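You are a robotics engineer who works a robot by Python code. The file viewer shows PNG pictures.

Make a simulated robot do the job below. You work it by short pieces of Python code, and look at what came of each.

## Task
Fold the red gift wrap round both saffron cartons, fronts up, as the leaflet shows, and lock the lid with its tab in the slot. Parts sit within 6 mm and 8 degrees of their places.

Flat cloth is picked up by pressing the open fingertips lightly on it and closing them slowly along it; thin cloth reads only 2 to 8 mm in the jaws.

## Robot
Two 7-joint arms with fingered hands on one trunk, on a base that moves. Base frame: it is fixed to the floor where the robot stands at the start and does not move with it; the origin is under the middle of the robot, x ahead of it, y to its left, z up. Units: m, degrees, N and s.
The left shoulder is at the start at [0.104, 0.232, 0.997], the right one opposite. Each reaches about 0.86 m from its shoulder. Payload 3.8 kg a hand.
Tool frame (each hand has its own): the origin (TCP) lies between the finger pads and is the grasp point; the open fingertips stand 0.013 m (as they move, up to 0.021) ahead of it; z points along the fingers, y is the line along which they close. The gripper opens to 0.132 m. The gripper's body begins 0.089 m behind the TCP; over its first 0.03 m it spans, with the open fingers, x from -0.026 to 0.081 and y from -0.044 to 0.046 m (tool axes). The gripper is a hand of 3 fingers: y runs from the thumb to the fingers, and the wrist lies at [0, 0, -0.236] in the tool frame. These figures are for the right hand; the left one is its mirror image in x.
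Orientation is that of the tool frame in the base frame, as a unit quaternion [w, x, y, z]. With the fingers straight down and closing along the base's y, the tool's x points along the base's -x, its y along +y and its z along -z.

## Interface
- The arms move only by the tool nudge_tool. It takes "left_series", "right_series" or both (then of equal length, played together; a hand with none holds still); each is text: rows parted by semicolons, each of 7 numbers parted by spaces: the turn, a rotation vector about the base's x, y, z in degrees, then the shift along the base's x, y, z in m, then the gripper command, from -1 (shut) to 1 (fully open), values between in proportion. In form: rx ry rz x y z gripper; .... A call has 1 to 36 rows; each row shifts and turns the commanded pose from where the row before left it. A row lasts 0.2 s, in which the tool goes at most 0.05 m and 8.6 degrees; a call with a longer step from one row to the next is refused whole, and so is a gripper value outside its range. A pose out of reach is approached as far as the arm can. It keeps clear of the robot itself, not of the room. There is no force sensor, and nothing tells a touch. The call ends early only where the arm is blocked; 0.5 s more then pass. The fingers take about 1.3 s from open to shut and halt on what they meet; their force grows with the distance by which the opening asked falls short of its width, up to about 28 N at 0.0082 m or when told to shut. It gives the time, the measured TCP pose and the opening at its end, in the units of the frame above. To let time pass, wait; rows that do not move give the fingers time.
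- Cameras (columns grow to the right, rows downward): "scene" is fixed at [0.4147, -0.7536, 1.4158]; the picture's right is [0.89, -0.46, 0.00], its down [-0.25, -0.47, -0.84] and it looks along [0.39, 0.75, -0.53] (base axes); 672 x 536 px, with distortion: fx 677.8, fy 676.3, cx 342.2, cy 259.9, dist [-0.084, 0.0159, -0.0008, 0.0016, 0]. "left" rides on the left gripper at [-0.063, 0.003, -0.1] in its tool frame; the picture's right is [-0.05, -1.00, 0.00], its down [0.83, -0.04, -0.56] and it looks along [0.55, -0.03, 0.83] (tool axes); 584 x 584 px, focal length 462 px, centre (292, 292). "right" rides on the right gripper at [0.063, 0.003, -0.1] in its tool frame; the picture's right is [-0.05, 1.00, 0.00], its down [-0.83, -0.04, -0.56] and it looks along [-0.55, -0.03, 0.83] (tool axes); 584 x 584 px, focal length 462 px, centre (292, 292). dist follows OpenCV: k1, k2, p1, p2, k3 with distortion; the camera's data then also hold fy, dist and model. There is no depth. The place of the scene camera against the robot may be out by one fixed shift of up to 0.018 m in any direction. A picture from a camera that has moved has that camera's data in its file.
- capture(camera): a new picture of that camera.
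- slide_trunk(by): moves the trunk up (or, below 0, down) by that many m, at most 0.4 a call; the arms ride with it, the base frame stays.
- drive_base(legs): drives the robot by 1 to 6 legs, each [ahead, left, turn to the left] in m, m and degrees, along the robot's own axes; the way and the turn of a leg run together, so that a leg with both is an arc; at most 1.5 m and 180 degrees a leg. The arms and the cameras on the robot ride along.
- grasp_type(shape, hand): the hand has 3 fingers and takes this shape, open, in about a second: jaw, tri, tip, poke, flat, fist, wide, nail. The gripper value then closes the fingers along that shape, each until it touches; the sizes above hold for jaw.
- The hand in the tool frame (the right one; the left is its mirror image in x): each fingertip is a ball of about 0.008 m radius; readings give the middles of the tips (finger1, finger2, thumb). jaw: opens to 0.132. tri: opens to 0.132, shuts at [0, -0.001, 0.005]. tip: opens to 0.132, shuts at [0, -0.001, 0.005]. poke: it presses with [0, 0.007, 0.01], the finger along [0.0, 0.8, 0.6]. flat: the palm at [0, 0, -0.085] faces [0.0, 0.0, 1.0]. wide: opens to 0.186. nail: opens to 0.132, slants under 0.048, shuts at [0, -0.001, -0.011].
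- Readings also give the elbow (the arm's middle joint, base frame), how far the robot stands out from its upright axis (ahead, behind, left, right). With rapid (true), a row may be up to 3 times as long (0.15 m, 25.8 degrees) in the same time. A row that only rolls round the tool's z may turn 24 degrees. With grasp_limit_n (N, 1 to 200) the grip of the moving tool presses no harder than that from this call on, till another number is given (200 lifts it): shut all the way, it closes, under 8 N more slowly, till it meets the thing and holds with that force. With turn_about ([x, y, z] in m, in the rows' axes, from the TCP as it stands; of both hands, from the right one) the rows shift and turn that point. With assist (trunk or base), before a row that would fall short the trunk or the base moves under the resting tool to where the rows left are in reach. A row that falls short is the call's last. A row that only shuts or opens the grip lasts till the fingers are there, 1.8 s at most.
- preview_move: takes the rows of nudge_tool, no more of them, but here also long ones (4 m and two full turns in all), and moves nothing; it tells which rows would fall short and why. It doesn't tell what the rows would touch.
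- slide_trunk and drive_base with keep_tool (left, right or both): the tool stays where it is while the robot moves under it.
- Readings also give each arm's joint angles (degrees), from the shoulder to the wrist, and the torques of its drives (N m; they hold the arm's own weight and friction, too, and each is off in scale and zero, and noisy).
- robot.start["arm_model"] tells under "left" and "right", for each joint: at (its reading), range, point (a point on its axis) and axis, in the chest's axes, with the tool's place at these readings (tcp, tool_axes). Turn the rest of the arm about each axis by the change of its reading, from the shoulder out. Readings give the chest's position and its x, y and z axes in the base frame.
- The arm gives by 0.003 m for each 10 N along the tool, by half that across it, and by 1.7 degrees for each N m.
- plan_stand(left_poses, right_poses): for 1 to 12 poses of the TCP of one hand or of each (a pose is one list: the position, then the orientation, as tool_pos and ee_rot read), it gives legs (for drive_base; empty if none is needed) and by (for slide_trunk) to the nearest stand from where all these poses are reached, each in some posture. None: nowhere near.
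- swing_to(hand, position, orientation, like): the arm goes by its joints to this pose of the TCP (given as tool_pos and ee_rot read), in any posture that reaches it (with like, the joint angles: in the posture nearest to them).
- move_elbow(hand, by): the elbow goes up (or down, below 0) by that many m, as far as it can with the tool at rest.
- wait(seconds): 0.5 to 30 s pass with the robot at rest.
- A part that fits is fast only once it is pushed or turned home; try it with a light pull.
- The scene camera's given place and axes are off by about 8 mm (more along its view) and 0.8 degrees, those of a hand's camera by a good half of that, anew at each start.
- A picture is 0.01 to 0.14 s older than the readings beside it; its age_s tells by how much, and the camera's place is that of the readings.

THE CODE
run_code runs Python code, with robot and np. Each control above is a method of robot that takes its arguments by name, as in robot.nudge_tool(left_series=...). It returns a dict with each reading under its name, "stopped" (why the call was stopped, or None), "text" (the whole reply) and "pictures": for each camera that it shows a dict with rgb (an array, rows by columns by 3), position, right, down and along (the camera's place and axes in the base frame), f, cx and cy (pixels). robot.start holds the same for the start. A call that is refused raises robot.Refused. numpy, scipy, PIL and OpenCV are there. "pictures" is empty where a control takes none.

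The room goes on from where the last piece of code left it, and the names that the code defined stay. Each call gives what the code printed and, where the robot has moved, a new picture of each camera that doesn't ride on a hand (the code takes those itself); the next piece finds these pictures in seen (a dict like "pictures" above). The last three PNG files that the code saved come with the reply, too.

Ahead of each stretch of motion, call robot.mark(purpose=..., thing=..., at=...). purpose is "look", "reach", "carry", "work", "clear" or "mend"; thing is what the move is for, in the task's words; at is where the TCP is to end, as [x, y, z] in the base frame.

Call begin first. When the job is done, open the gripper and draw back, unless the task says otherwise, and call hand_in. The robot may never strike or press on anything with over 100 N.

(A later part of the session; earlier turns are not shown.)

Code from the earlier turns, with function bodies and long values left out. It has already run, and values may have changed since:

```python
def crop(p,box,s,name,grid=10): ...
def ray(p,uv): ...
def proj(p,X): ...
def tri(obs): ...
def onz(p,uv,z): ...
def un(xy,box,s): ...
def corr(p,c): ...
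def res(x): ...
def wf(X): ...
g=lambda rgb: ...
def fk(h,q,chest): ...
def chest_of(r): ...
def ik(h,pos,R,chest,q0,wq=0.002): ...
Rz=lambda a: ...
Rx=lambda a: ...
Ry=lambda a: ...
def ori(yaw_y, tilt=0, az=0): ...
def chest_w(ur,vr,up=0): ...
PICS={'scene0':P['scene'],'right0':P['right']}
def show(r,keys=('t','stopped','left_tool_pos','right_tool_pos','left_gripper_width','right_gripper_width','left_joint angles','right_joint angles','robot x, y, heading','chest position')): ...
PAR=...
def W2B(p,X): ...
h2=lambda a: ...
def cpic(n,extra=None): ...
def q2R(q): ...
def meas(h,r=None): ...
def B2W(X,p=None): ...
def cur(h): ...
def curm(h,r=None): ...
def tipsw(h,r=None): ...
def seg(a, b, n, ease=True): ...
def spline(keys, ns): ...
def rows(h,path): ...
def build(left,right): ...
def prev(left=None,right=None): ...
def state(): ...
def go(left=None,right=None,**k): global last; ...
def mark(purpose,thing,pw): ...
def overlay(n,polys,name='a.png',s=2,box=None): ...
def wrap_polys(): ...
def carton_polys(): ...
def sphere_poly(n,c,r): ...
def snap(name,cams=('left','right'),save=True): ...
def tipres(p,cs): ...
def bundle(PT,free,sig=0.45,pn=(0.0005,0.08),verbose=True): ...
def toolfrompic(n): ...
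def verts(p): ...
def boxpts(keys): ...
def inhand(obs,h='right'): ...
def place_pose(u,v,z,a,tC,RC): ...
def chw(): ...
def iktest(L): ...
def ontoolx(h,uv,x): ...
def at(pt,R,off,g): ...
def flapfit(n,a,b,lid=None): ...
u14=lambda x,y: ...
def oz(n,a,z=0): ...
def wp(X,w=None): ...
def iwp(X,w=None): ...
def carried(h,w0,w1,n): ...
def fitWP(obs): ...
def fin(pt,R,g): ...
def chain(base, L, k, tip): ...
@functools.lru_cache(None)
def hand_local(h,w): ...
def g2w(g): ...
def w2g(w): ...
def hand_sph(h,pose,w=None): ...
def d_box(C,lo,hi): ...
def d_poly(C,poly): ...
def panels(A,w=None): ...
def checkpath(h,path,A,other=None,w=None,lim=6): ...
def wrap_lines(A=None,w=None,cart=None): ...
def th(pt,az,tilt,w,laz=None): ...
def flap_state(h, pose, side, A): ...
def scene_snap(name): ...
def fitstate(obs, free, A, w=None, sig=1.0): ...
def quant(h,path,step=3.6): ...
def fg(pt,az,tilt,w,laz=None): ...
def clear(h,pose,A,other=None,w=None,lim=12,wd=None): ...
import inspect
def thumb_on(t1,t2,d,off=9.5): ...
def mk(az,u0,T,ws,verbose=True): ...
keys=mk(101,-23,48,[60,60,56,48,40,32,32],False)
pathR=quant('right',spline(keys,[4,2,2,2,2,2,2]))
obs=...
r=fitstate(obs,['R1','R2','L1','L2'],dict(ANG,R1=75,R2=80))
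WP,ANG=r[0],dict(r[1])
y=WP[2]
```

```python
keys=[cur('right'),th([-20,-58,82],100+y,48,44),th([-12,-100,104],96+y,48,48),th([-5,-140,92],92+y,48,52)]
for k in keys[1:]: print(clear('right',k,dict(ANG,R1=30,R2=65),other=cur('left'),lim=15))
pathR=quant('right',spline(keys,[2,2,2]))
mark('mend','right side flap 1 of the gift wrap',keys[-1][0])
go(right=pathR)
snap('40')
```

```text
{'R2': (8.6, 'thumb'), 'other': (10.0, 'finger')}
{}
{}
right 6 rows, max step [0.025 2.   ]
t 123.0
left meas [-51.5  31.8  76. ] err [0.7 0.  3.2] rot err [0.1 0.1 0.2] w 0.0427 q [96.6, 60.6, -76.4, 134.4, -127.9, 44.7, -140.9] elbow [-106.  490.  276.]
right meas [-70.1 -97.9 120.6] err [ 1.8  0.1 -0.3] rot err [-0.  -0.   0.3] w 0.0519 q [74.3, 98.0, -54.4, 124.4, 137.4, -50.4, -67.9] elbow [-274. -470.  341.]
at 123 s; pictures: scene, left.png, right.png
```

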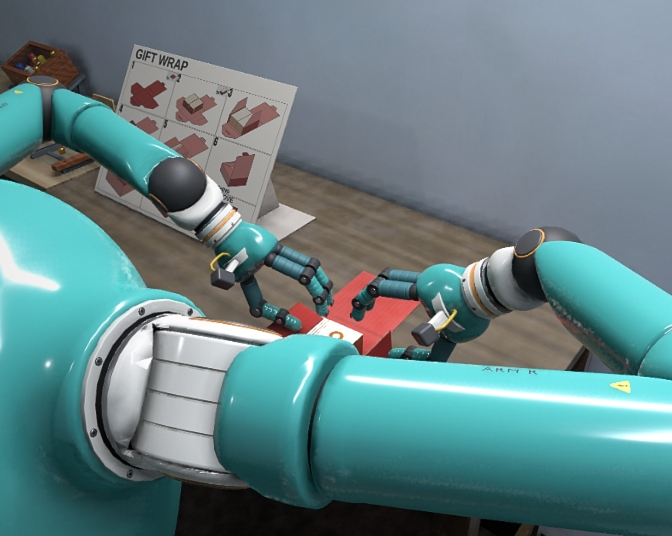

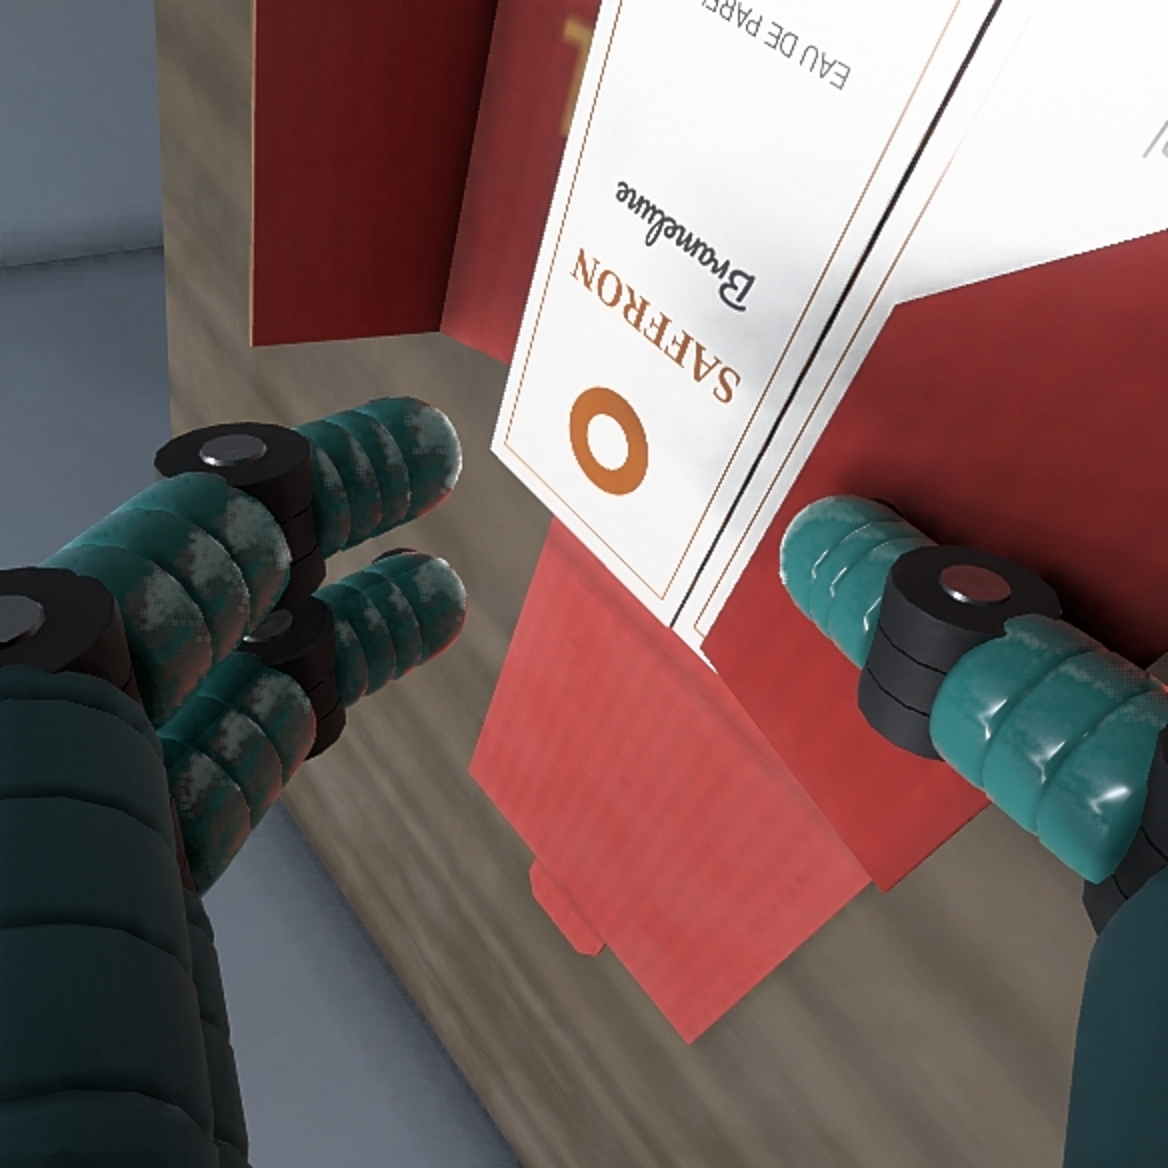

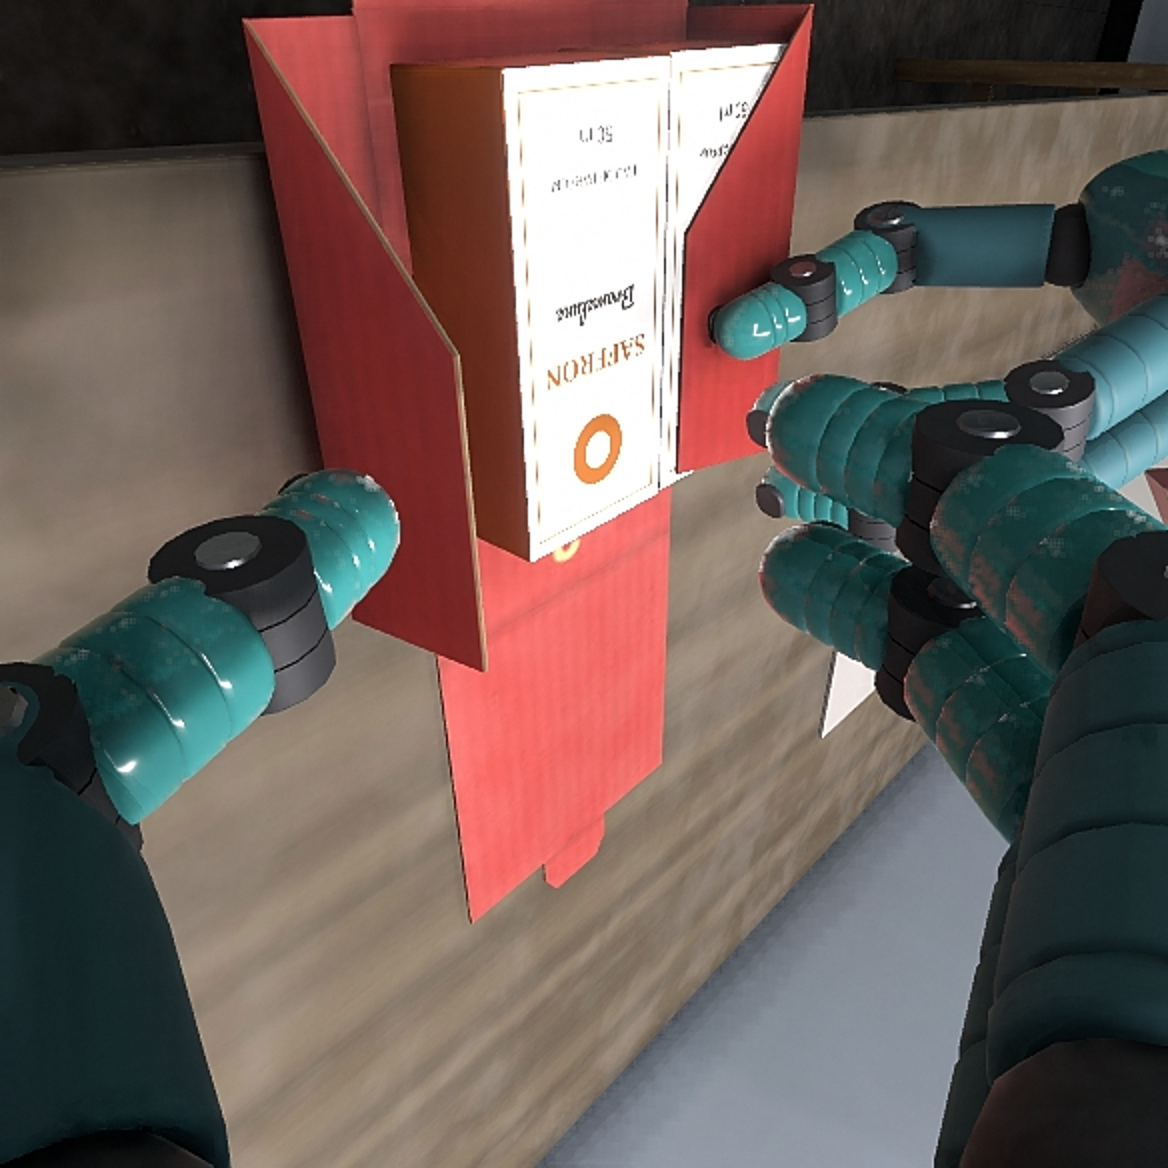

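```python
obs=[('right40','R2',0,(243,19)),('right40','R2',3,(457,356)),('right40','R2',2,(484,670)),('right40','R2',1,(354,619)),('right40','L1',3,(812,5)),('right40','L2',3,(686,233)),('right40','L2',2,(678,471)),('right40','B2',3,(471,922)),('right40','B2',2,(662,763)),
     ('left40','R2',2,(252,346)),('left40','R2',1,(441,331)),('left40','B2',2,(690,1043)),('left40','B2',3,(469,768))]
r=fitstate(obs,['R1','R2','L1','L2'],dict(ANG,R1=30,R2=65))
WP,ANG=r[0],dict(r[1]); y=WP[2]
```

```text
WP [-70.7  21.3   2.3] {'R1': 27.1, 'R2': 64.1, 'L1': 88.3, 'L2': 95.3} res [ 0.5  0.5 -0.7 -0.5  0.7  0.  -0.1  0.2  0.5 -0.1  0.2 -0.  -0.4  0.5 -0.4  0.  -0.8 -0.5  0.4 -0.3 -0.9 -0.4  0.1  0.3  0.4  0.5]
at 123 s; pictures: none, as the robot has not moved
```

```python
def PR(A,T): return ori(A-90+y,T,A+y)
def pp(pt,A,T,w): return (wp(pt),PR(A,T),w2g(w))
k0=cur('right')
kA=pp([-15,-135,30],80,68,0); kB=pp([-10,-77,25],80,68,0); kC=pp([-40,-112,25],72,70,0)
kD=pp([-110,-85,-20],60,82,0); kE=pp([-100,-5,-35],55,85,0); kF=pp([-75,0,22],45,80,0); kG=pp([-45,0,65],35,75,0); kH=pp([-100,0,70],15,80,60); kI=pp([-72,0,26],0,88,130); kJ=pp([-50,0,25],0,85,120)
keys=[k0,kA,kB,kC,kD,kE,kF,kG,kH,kI,kJ]
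import io,contextlib
def rows_of(h,keys):
    return keys[1:]
try:
    out=prev(right=keys[1:])
except Exception as e: print('ERR',e)
iktest([('right',n,k[0],k[1]) for n,k in zip('ABCDEFGHIJ',keys[1:])])
```

```text
right 10 rows, max step [ 0.093 98.454]
right hand would fall short: row 7, 8, 9, 10 (row 7: joint 4 at its end (1 is at the shoulder); short by 0.051 m and 11.0 degrees; the last pose is in reach with the trunk moved by 0.05 m; with assist the robot looks for a place from which the rows are in reach)
right fingertips at the last pose, as now bent (base frame): [[0.685, -0.155, 0.816], [0.684, -0.157, 0.793], [0.652, -0.096, 0.805]]
right A [ 33.  91. -39. 118. 163. -37. -19.] 0.0 0.0 [-319. -484.  269.]
right B [ 53.  88. -60. 123. 163. -25. -17.] 0.0 0.0 [-277. -471.  260.]
right C [ 17.  88. -28. 128. 163. -23. -21.] 0.0 0.0 [-354. -488.  251.]
right D [ -8.  63. -22. 129. 163. -22. -45.] 0.0 0.0 [-482. -453.  152.]
right E [ -0.  48. -34. 128. 155. -10. -48.] 0.0 0.0 [-486. -400.   76.]
right F [  2.  48. -36. 143. 163.  15. -55.] 1.7 0.7 [-477. -397.   70.]
right G [  2.  34. -33. 143. 163.  22. -62.] 22.8 9.2 [-494. -338.   28.]
right H [ -37.   -3.  -43.  143.  163.    3. -104.] 11.2 5.1 [-683. -119.  124.]
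right I [  2.  19. -62. 131.  87.  59. -16.] 0.0 0.0 [-521. -251.   -1.]
right J [  1.  15. -56. 132.  94.  54. -23.] 0.0 0.0 [-528. -230.   -3.]
at 123 s; pictures: scene
```

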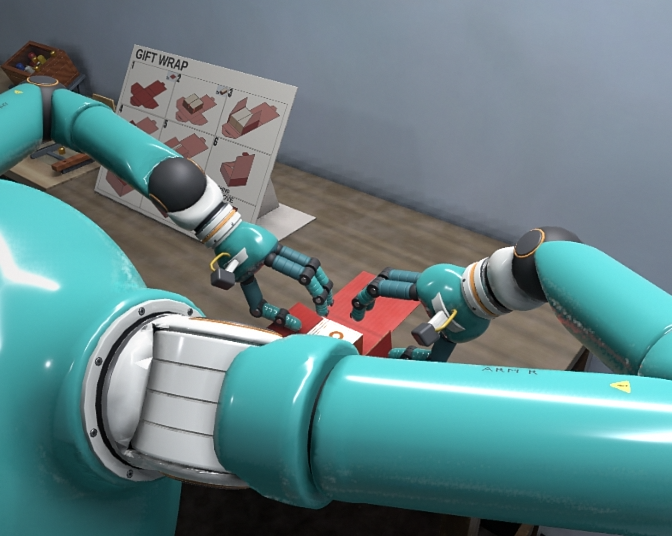

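```python
from PIL import Image, ImageDraw
def projb(pic,Pb):
    d=np.array(Pb)-np.array(pic['position']); z=d@np.array(pic['along'])
    return np.array([pic['cx']+pic['f']*(d@np.array(pic['right']))/z, pic['cy']+pic['f']*(d@np.array(pic['down']))/z]),z
print(W2B([0,0,0]))
hits=[]
for n,pic in PICS.items():
    ok=[]
    for zz in (-780,-500,-250,0):
        try:
            Pb=W2B(np.array([-503.,-234,zz]))
            if np.abs(Pb).max()>10: Pb=Pb/1000
            px,z=projb(pic,Pb)
            H,W=pic['rgb'].shape[:2]
            if z>0 and -40<px[0]<W+40 and -40<px[1]<H+40: ok.append((zz,np.round(px).tolist()))
        except Exception as e: pass
    if ok: print(n,ok); hits.append(n)
print(list(PICS.keys()))
```

```text
Traceback (most recent call last):
  File "code84", line 5, in <module>
    print(W2B([0,0,0]))
          ~~~^^^^^^^^^
TypeError: W2B() missing 1 required positional argument: 'X'
at 123 s; pictures: none, as the robot has not moved
```

```python
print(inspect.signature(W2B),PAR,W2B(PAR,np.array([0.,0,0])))
hits=[]
for n,pic in PICS.items():
    ok=[]
    for zz in (-780,-500,-250,0):
        Pb=np.array(W2B(PAR,np.array([-503.,-234,zz]))).ravel()
        if np.abs(Pb).max()>10: Pb=Pb/1000
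        try: px,z=projb(pic,Pb)
        except Exception as e: continue
        H,W=pic['rgb'].shape[:2]
        if z>0 and -60<px[0]<W+60 and -60<px[1]<H+60: ok.append((zz,np.round(px).tolist()))
    if ok: print(n,ok); hits.append(n)
print(list(PICS.keys()))
```

```text
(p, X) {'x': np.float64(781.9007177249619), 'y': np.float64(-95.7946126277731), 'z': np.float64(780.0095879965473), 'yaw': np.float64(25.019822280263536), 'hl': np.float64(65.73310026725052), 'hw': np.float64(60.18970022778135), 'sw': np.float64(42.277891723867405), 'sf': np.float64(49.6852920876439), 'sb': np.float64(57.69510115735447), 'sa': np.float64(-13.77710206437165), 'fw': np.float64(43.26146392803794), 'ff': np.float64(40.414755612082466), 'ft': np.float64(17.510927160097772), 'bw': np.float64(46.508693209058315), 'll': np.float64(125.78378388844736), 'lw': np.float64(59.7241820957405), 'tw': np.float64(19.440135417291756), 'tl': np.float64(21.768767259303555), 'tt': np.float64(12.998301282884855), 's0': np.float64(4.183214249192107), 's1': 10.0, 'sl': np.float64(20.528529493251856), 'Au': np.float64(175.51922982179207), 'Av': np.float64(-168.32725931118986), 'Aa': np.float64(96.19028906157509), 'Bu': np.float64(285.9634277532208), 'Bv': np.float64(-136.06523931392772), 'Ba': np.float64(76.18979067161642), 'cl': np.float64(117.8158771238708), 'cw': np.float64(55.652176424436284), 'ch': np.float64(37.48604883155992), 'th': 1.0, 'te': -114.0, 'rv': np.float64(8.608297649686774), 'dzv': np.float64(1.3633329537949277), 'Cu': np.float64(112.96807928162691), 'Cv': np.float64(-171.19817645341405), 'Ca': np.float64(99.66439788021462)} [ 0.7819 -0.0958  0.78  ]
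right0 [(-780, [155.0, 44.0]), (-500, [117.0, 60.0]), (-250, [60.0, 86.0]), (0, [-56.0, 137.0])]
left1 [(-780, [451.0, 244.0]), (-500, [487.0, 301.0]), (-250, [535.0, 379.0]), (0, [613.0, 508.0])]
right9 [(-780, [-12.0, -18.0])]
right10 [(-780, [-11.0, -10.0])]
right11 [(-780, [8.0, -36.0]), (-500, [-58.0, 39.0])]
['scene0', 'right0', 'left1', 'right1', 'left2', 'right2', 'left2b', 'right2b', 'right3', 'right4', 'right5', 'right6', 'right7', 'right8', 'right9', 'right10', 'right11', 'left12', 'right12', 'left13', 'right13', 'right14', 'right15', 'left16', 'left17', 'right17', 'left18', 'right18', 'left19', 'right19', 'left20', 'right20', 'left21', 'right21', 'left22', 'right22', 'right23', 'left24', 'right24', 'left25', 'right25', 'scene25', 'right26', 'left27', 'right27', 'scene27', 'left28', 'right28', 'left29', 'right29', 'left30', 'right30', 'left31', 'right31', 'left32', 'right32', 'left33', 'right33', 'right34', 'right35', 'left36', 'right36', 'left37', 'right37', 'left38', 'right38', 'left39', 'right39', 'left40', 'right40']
at 123 s; pictures: none, as the robot has not moved
```

```python
for n,f in (('right0','a.png'),('left1','b.png')):
    pic=PICS[n]; im=Image.fromarray(np.clip(255*(pic['rgb']/255.)**0.6,0,255).astype('uint8')).resize((1168,1168),Image.BICUBIC); d=ImageDraw.Draw(im)
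    for zz in (-780,-500,-250,0):
        px,z=projb(pic,W2B(PAR,np.array([-503.,-234,zz]))); px=px*2
        d.ellipse([px[0]-4,px[1]-4,px[0]+4,px[1]+4],outline=(0,255,0)); d.text((px[0]+6,px[1]),str(zz+780),fill=(0,255,0))
    im.save(f); print(n,pic['position'],pic['along'])
```

```text
right0 [ 0.3263 -0.2012  1.2051] [ 0.5547 -0.0281 -0.8315]
left1 [0.7538 0.1552 1.1458] [-0.4918 -0.2584 -0.8315]
at 123 s; pictures: a.png, b.png
```

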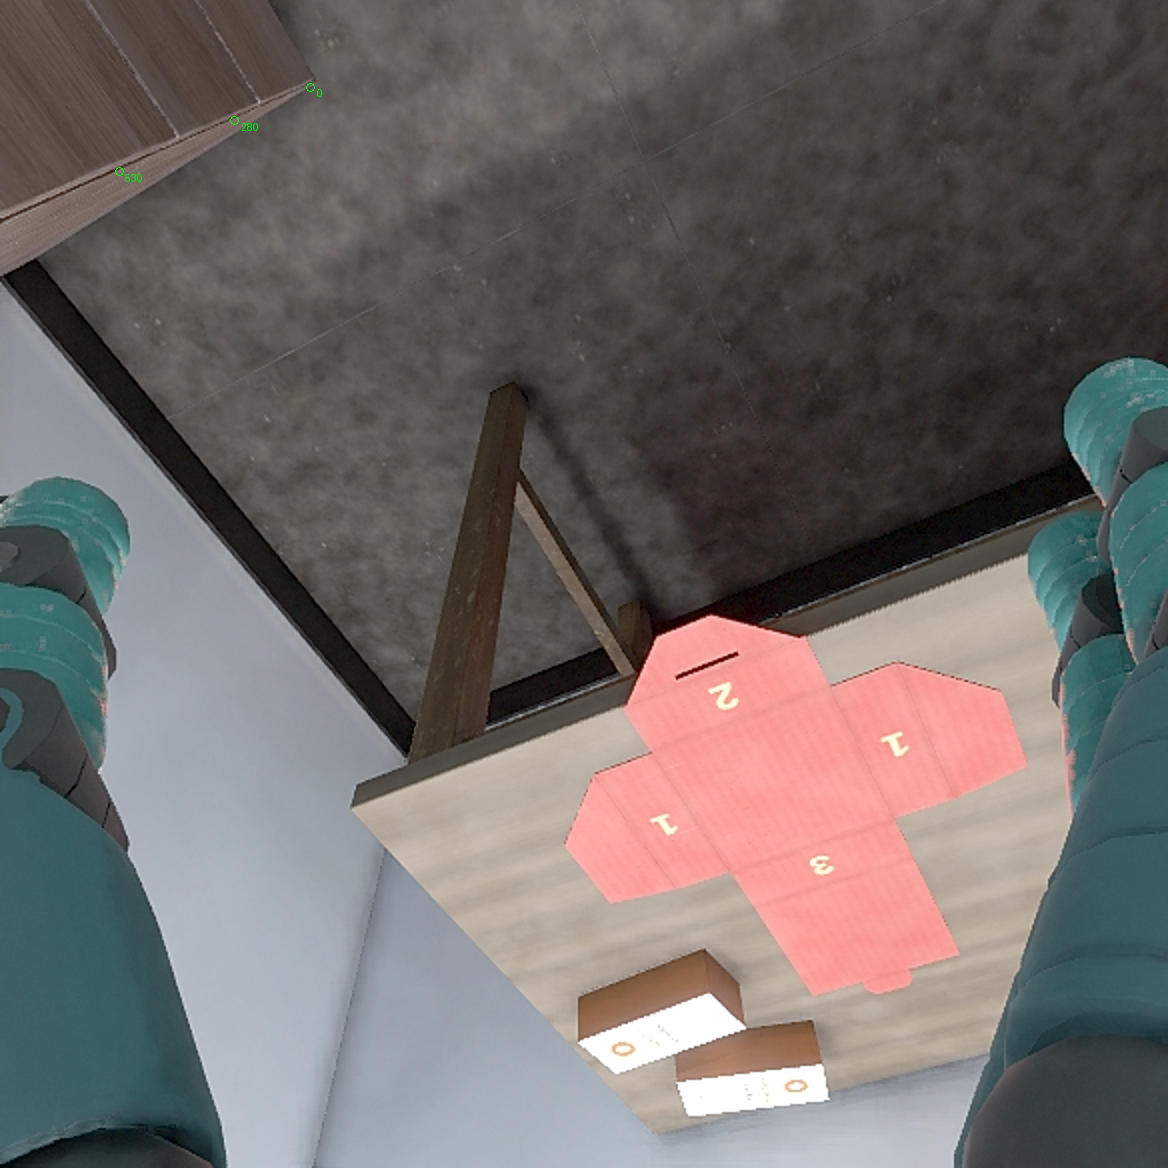

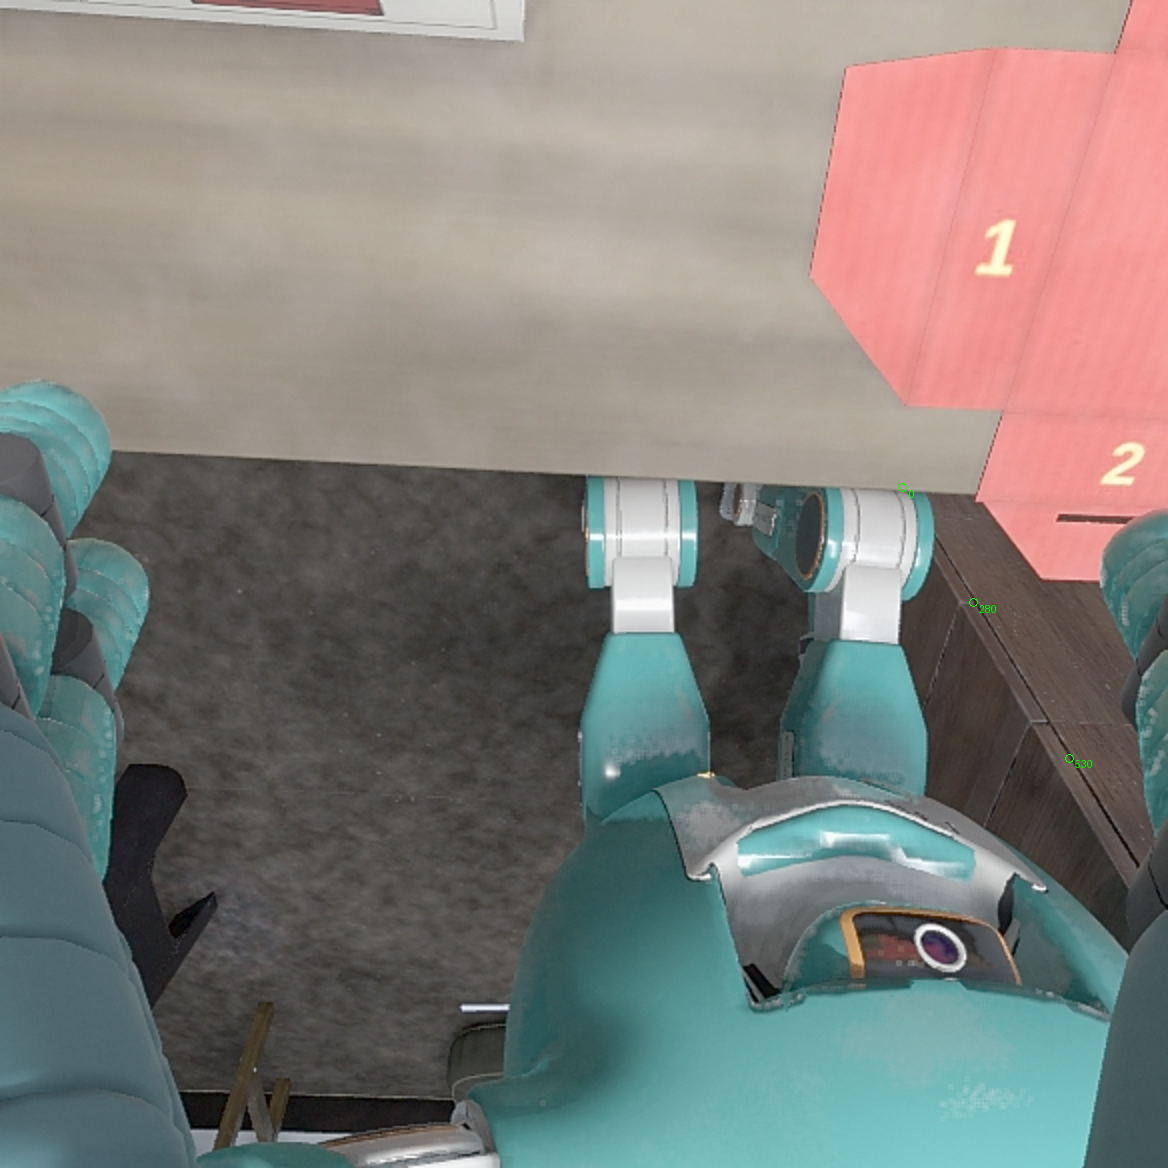

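```python
def PL(A,T): return ori(A+90+y,T,A+y)      # left hand, camera on top, z azimuth A
def pl(pt,A,T,w): return (wp(pt),PL(A,T),w2g(w))
print(np.round(PL(0,90),2))
kl=[th([10,70,100],-70,46,42),pl([-60,130,50],-65,70,10),pl([-110,85,-20],-55,82,0),pl([-100,5,-35],-45,85,0),pl([-75,0,22],-35,80,0),pl([-45,0,65],-25,75,0),pl([-100,0,70],-15,80,60),pl([-72,0,26],0,92,130),pl([-50,0,25],0,85,120)]
try: out=prev(left=kl)
except Exception as e: print('ERR',e)
iktest([('left',n,k[0],k[1]) for n,k in zip('0ABCDEFGH',kl)])
print('shifted 120')
iktest([('left',n,k[0]+[120,0,0],k[1]) for n,k in zip('0ABCDEFGH',kl)])
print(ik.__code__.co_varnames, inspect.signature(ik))
```

```text
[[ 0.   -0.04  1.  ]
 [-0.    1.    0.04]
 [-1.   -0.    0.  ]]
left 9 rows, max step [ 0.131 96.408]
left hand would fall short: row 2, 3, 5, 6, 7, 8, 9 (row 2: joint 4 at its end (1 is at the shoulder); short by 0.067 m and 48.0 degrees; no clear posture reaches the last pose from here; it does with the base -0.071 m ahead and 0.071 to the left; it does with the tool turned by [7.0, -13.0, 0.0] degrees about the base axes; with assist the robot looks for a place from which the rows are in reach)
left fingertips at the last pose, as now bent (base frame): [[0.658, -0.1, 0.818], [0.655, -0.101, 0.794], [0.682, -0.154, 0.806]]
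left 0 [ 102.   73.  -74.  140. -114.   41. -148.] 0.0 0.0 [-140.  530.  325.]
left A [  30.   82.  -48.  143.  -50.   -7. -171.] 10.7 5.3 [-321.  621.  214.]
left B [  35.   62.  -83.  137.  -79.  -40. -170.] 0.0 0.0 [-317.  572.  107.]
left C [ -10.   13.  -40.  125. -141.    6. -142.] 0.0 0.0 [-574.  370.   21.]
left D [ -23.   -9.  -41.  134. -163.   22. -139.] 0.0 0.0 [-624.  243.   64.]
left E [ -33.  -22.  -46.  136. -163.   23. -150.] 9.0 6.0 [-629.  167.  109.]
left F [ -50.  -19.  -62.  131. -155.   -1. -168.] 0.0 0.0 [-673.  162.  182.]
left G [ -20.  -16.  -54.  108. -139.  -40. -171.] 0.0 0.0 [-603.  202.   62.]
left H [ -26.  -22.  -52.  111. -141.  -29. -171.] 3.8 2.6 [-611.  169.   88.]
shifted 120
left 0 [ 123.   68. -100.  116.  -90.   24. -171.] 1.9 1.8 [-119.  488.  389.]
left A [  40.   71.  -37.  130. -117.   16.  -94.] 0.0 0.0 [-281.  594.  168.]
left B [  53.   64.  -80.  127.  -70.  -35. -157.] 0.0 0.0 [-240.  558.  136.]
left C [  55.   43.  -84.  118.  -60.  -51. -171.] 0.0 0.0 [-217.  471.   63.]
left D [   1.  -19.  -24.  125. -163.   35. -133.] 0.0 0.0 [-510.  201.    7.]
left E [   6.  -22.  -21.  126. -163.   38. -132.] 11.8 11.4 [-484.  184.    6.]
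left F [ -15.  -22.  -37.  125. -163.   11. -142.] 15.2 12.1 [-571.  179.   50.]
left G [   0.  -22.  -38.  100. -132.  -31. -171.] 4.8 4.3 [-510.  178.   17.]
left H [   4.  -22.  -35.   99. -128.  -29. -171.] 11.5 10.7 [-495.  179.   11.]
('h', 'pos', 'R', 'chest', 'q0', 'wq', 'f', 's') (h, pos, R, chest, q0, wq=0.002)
at 123 s; pictures: scene
```

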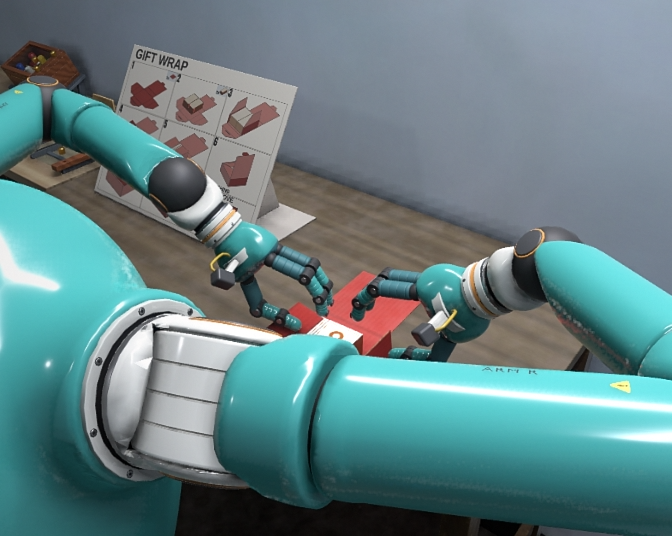

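```python
def rt(pt,A,T,w): return th(pt,A+y,T,w)
k1=[cur('right'),rt([-8,-142,50],90,62,100),rt([-10,-122,19],88,74,130),rt([-10,-92,24],88,74,130),rt([-10,-66.5,30],88,74,130)]
for k,A in zip(k1[1:],[ANG,ANG,dict(ANG,R1=52),dict(ANG,R1=96)]): print(clear('right',k,A,other=cur('left'),lim=20))
k2=[k1[-1],rt([-40,-100,28],88,76,130),rt([-88,-92,0],87,80,130),rt([-99,-68,-15],86,82,130),rt([-99,-30,-13],85,82,130),rt([-96.8,-28,15.5],85,82,130),rt([-82,-27,30.6],85,82,130),rt([-70.8,-26,34.4],85,82,130),rt([-68,-25,66],85,80,130),rt([-50,-22,64],85,78,130),rt([-48,-22,53],85,78,130)]
AR=dict(ANG,R1=71)
for k,A in zip(k2[1:],[AR,AR,AR,AR,dict(AR,F1=45),dict(AR,F1=80),dict(AR,F1=100),dict(AR,F1=97,F2=5),dict(AR,F1=90,F2=55),dict(AR,F1=85,F2=95)]): print(clear('right',k,A,other=cur('left'),lim=20))
p1=quant('right',spline(k1,[3,2,2,3]))
out=prev(right=p1+k2[1:])
iktest([('right',str(i),k[0],k[1]) for i,k in enumerate(k1[1:]+k2[1:])])
```

```text
{}
{'table': (11.2, 'thumb'), 'R1': (15.4, 'thumb'), 'R2': (15.4, 'thumb')}
{'table': (16.2, 'thumb'), 'R1': (1.5, 'thumb'), 'R2': (2.2, 'thumb')}
{'cartons': (4.6, 'thumb'), 'R1': (0.6, 'thumb'), 'R2': (7.3, 'thumb')}
{'R1': (19.7, 'thumb'), 'R2': (19.9, 'thumb')}
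{}
{'F1': (8.8, 'thumb'), 'F2': (11.6, 'thumb')}
{'F1': (-6.5, 'thumb'), 'F2': (-2.2, 'thumb')}
{'F1': (-5.0, 'thumb'), 'F2': (-4.9, 'thumb')}
{'cartons': (17.7, 'thumb'), 'R1': (10.4, 'thumb'), 'R2': (10.4, 'thumb'), 'F1': (1.3, 'thumb'), 'F2': (1.3, 'thumb')}
{'cartons': (6.5, 'thumb'), 'R1': (2.8, 'thumb'), 'R2': (2.8, 'thumb'), 'F1': (2.2, 'thumb'), 'F2': (4.5, 'thumb')}
{'F1': (15.5, 'thumb'), 'F2': (3.4, 'thumb')}
{'cartons': (17.4, 'thumb'), 'R2': (12.2, 'thumb'), 'F1': (17.2, 'thumb'), 'F2': (-0.8, 'thumb')}
{'cartons': (6.4, 'thumb'), 'R2': (3.5, 'thumb'), 'F1': (14.9, 'thumb'), 'F2': (1.1, 'thumb')}
right 20 rows, max step [0.055 6.082]
every row is in reach
right fingertips at the last pose, as now bent (base frame): [[0.656, -0.13, 0.938], [0.679, -0.121, 0.939], [0.673, -0.14, 0.871]]
right 0 [ 57.  97. -48. 121. 155. -45. -91.] 0.0 0.0 [-289. -475.  318.]
right 1 [ 37.  86. -31. 117. 158. -47. -97.] 0.0 0.0 [-306. -478.  247.]
right 2 [ 42.  84. -34. 121. 154. -42. -92.] 0.0 0.0 [-292. -473.  239.]
right 3 [ 46.  82. -38. 123. 150. -38. -87.] 0.0 0.0 [-278. -467.  233.]
right 4 [ 29.  85. -24. 124. 156. -43. -96.] 0.0 0.0 [-324. -482.  241.]
right 5 [  12.   78.  -15.  128.  151.  -43. -101.] 0.0 0.0 [-376. -482.  204.]
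right 6 [  13.   75.  -21.  129.  149.  -39. -103.] 0.0 0.0 [-379. -475.  183.]
right 7 [ 20.  73. -29. 133. 144. -30. -98.] 0.0 0.0 [-357. -468.  170.]
right 8 [ 21.  76. -26. 137. 145. -29. -94.] 0.0 0.0 [-351. -473.  185.]
right 9 [ 25.  77. -26. 136. 146. -29. -91.] 0.0 0.0 [-338. -473.  191.]
right 10 [ 28.  77. -27. 135. 146. -29. -90.] 0.0 0.0 [-328. -471.  191.]
right 11 [ 33.  82. -26. 139. 147. -26. -83.] 0.0 0.0 [-313. -476.  223.]
right 12 [ 42.  83. -34. 137. 146. -25. -80.] 0.0 0.0 [-290. -471.  232.]
right 13 [ 42.  81. -35. 135. 145. -25. -81.] 0.0 0.0 [-289. -469.  224.]
at 123 s; pictures: scene
```

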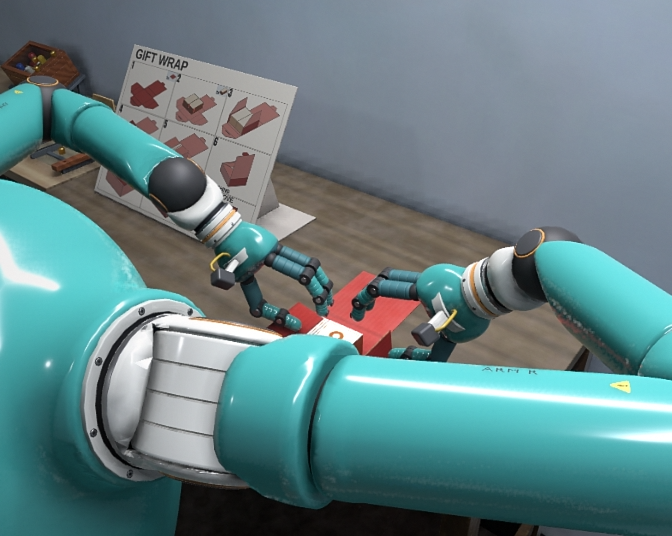

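```python
mark('work','right side flap 1 of the gift wrap',k1[-1][0])
go(right=p1)
snap('41')
```

```text
right 10 rows, max step [0.016 6.082]
t 125.4
left meas [-51.5  31.8  76.1] err [0.7 0.  3.3] rot err [-0.   0.   0.2] w 0.0423 q [96.9, 60.6, -77.7, 134.1, -128.6, 43.9, -140.3] elbow [-107.  487.  280.]
right meas [-77.8 -28.1 100.2] err [ 0.3  0.7 -2.3] rot err [0.  0.1 0.3] w 0.1307 q [44.1, 80.3, -35.4, 122.6, 147.4, -38.9, -85.3] elbow [-280. -464.  224.]
at 125 s; pictures: scene, left.png, right.png
```

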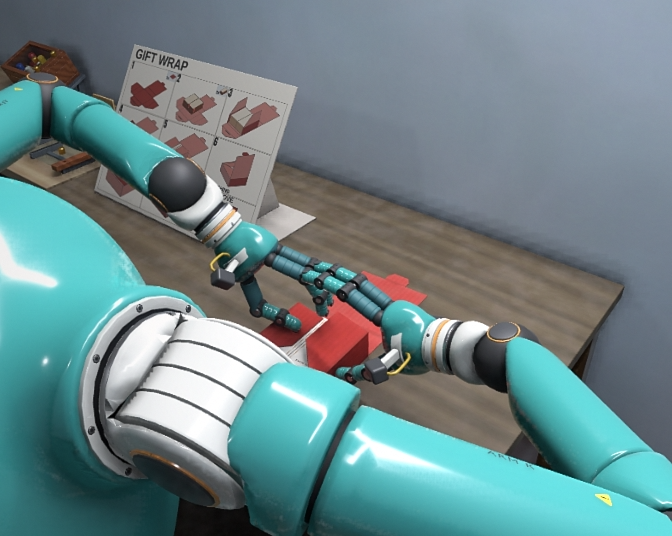

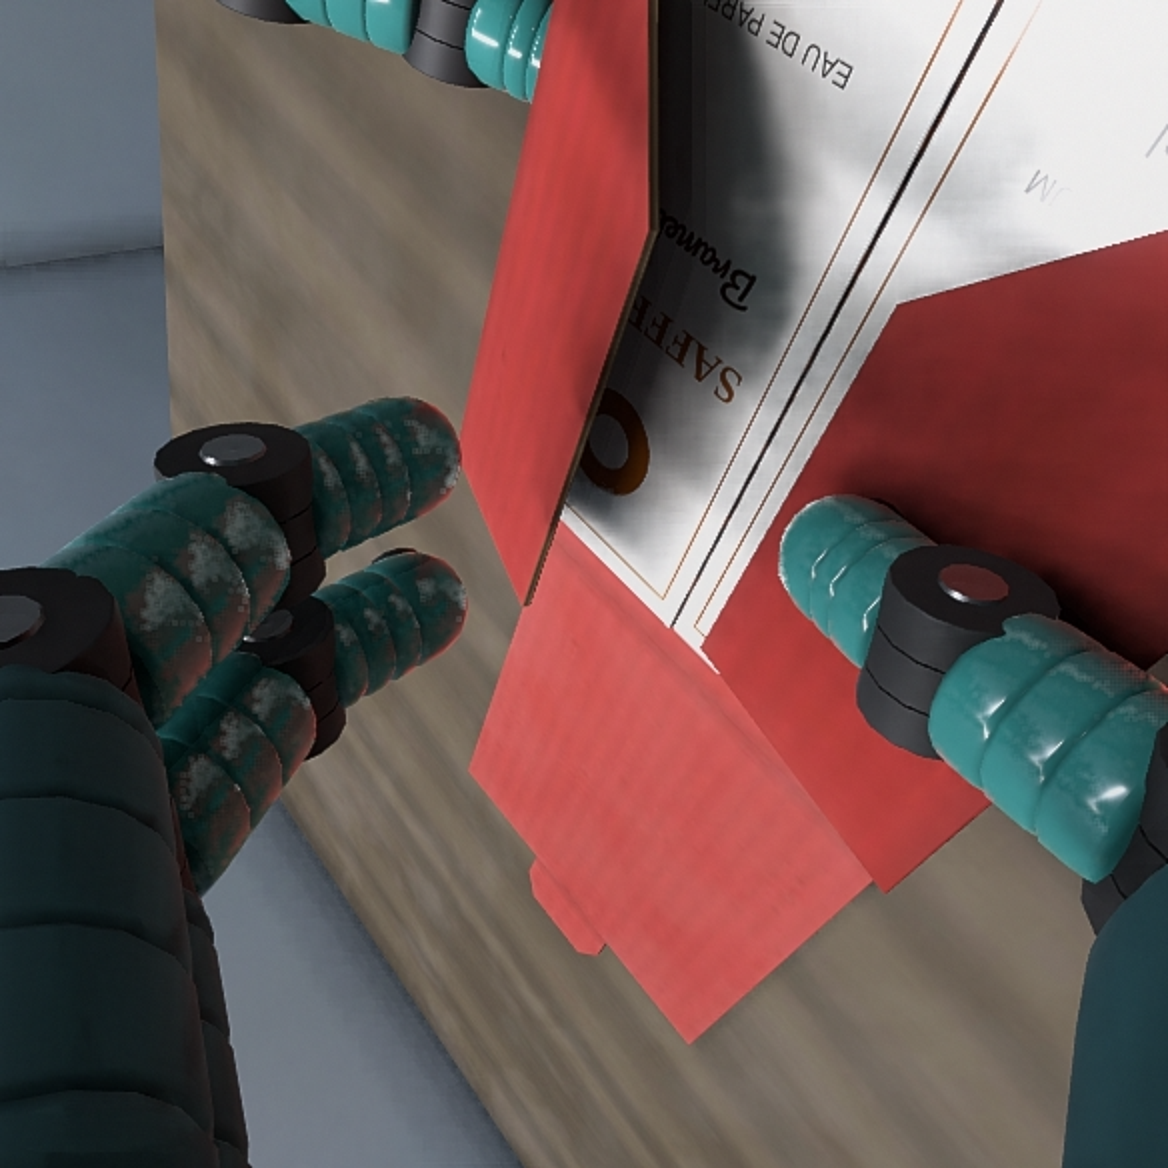

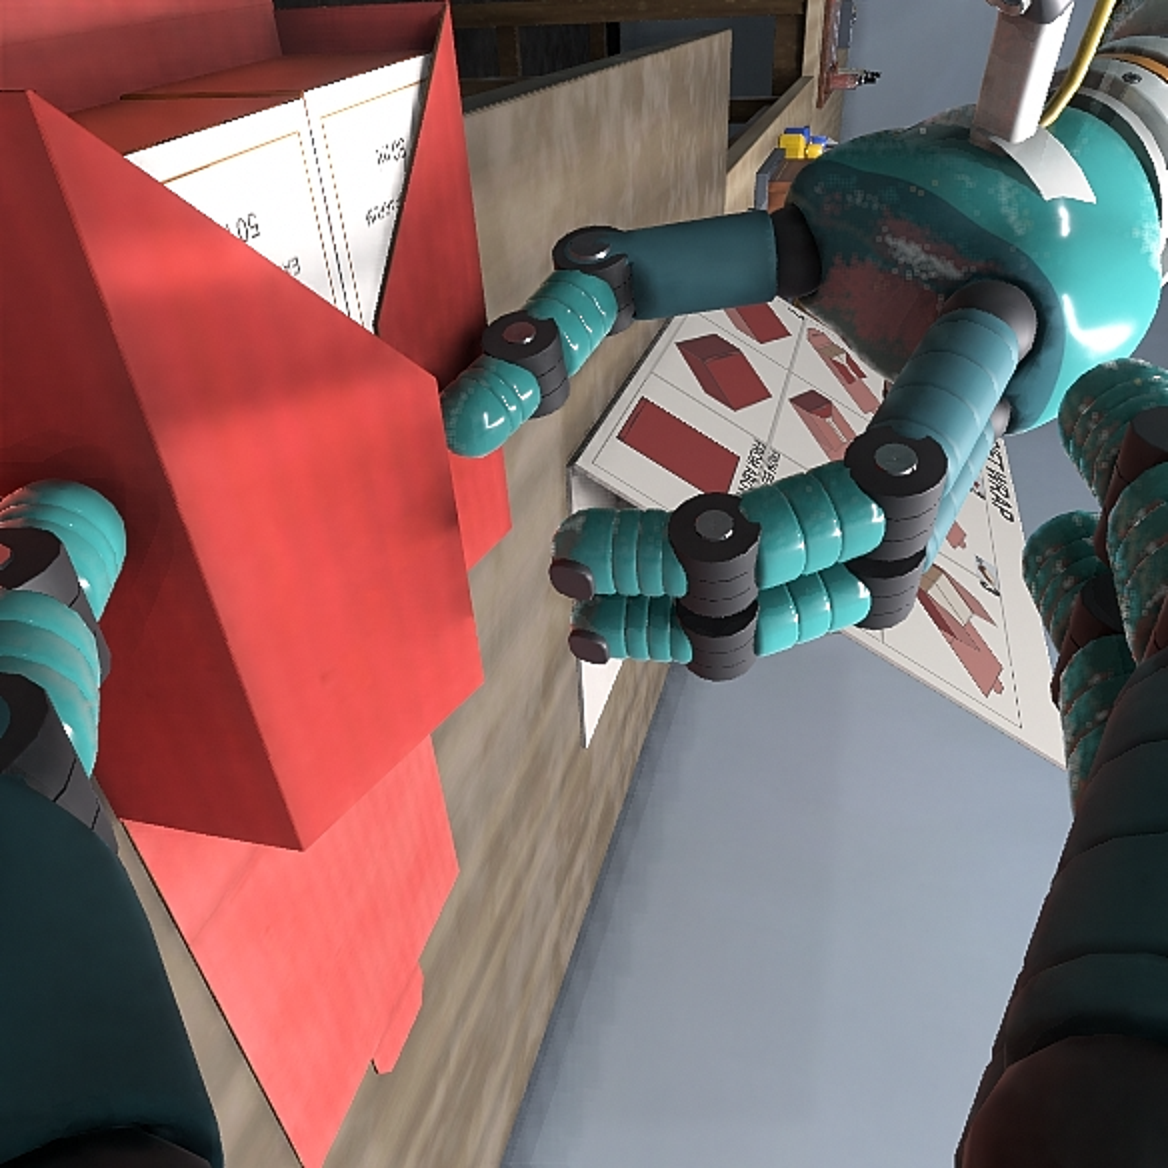

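```python
obs=[('right41','R2',0,(30,91)),('right41','R2',3,(437,380)),('right41','R2',2,(483,680)),('right41','R2',1,(302,850)),('right41','L1',3,(446,3)),('right41','B2',2,(458,870)),
     ('left41','R2',2,(527,604)),('left41','R2',3,(654,232)),('left41','L2',3,(898,303)),('left41','L2',2,(703,648)),('left41','L2',1,(888,892)),('left41','B2',2,(690,1043)),('left41','B2',3,(469,768))]
r=fitstate(obs,['R1','R2','L1','L2'],dict(ANG,R1=95,R2=65))
WP,ANG=r[0],dict(r[1]); y=WP[2]
print([np.round(iwp(t),1) for t in tipsw('right')])
```

```text
WP [-70.4  21.5   2.4] {'R1': 93.7, 'R2': 61.3, 'L1': 89.2, 'L2': 92.7} res [-0.1  0.4 -1.4 -0.7  0.1  1.1  1.  -0.8  0.1 -0.7 -0.3  1.1 -0.4  1.7 -0.  -1.2  1.1  0.7 -0.7  0.7 -1.1 -1.   0.8 -0.3  0.8  0.1]
[array([-19.7, -22.9, 169. ]), array([  3.1, -24. , 169.3]), array([-10.8, -65.7,  26.7])]
at 125 s; pictures: none, as the robot has not moved
```

```python
k2=[cur('right'),rt([-38,-98,30],88,76,130),rt([-86,-94,2],87,80,130),rt([-99,-68,-16],85,82,130),rt([-101,-36,-13],83,83,130),rt([-99,-29,15],82,83,130),rt([-84,-27,32],82,82,130),rt([-71.5,-26,36],82,82,130)]
p2=spline(k2,[3,3,2,2,2,2,2])
checkpath('right',p2[:8],dict(ANG,R1=68),other=cur('left'),lim=6)
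out=prev(right=p2)
mark('reach','front flap 2 of the gift wrap',k2[4][0])
go(right=p2[:10])
mark('work','front flap 2 of the gift wrap',k2[-1][0])
go(right=p2[10:])
snap('42')
```

```text
Traceback (most recent call last):
  File "code91", line 3, in <module>
    checkpath('right',p2[:8],dict(ANG,R1=68),other=cur('left'),lim=6)
    ~~~~~~~~~^^^^^^^^^^^^^^^^^^^^^^^^^^^^^^^^^^^^^^^^^^^^^^^^^^^^^^^^
  File "code46", line 5, in checkpath
    c=clear(h,p_,A[i] if isinstance(A,list) else A,o,w[i] if isinstance(w,list) else w,lim)
  File "code68", line 10, in clear
    C2,r2,t2=hand_sph('left' if h=='right' else 'right',other);put('other',(np.linalg.norm(C[:,None]-C2[None],axis=2)-r2[None]).min(1))
             ~~~~~~~~^^^^^^^^^^^^^^^^^^^^^^^^^^^^^^^^^^^^^^^^^
  File "code45", line 35, in hand_sph
    S,tag=hand_local(h,g2w(pose[2]) if w is None else w);return S[:,:3]@pose[1].T+pose[0],S[:,3],tag
                                                                ~~~~~~~^~~~~~~~~~
ValueError: matmul: Input operand 1 does not have enough dimensions (has 0, gufunc core with signature (n?,k),(k,m?)->(n?,m?) requires 1)
at 125 s; pictures: none, as the robot has not moved
```

```python
bad=False
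for i,p_ in enumerate(p2[:8]):
    c=clear('right',p_,dict(ANG,R1=68),other=cur('left'),lim=6)
    if c: print(i,c)
    if i>0 and any(v[0]<1 for v in c.values()): bad=True
out=prev(right=p2)
if not bad and 'every row' in out['text']:
    mark('work','front flap 2 of the gift wrap',k2[-1][0])
    go(right=p2)
    snap('42')
```

```text
0 {'R1': (-0.1, 'thumb'), 'R2': (1.9, 'thumb')}
right 16 rows, max step [0.022 1.414]
every row is in reach
right fingertips at the last pose, as now bent (base frame): [[0.639, -0.144, 0.962], [0.662, -0.137, 0.962], [0.657, -0.161, 0.815]]
right 16 rows, max step [0.022 1.414]
t 129.0
left meas [-51.4  31.7  76.2] err [ 0.7 -0.   3.4] rot err [0.1 0.  0.2] w 0.0424 q [97.1, 60.7, -77.5, 134.2, -128.5, 44.1, -140.3] elbow [-108.  489.  276.]
right meas [-140.2    1.1  109.8] err [-0.   2.2 -0.3] rot err [0.  0.4 0.2] w 0.1294 q [22.4, 71.8, -21.0, 136.6, 135.0, -28.8, -79.1] elbow [-348. -465.  168.]
at 129 s; pictures: scene, left.png, right.png
```

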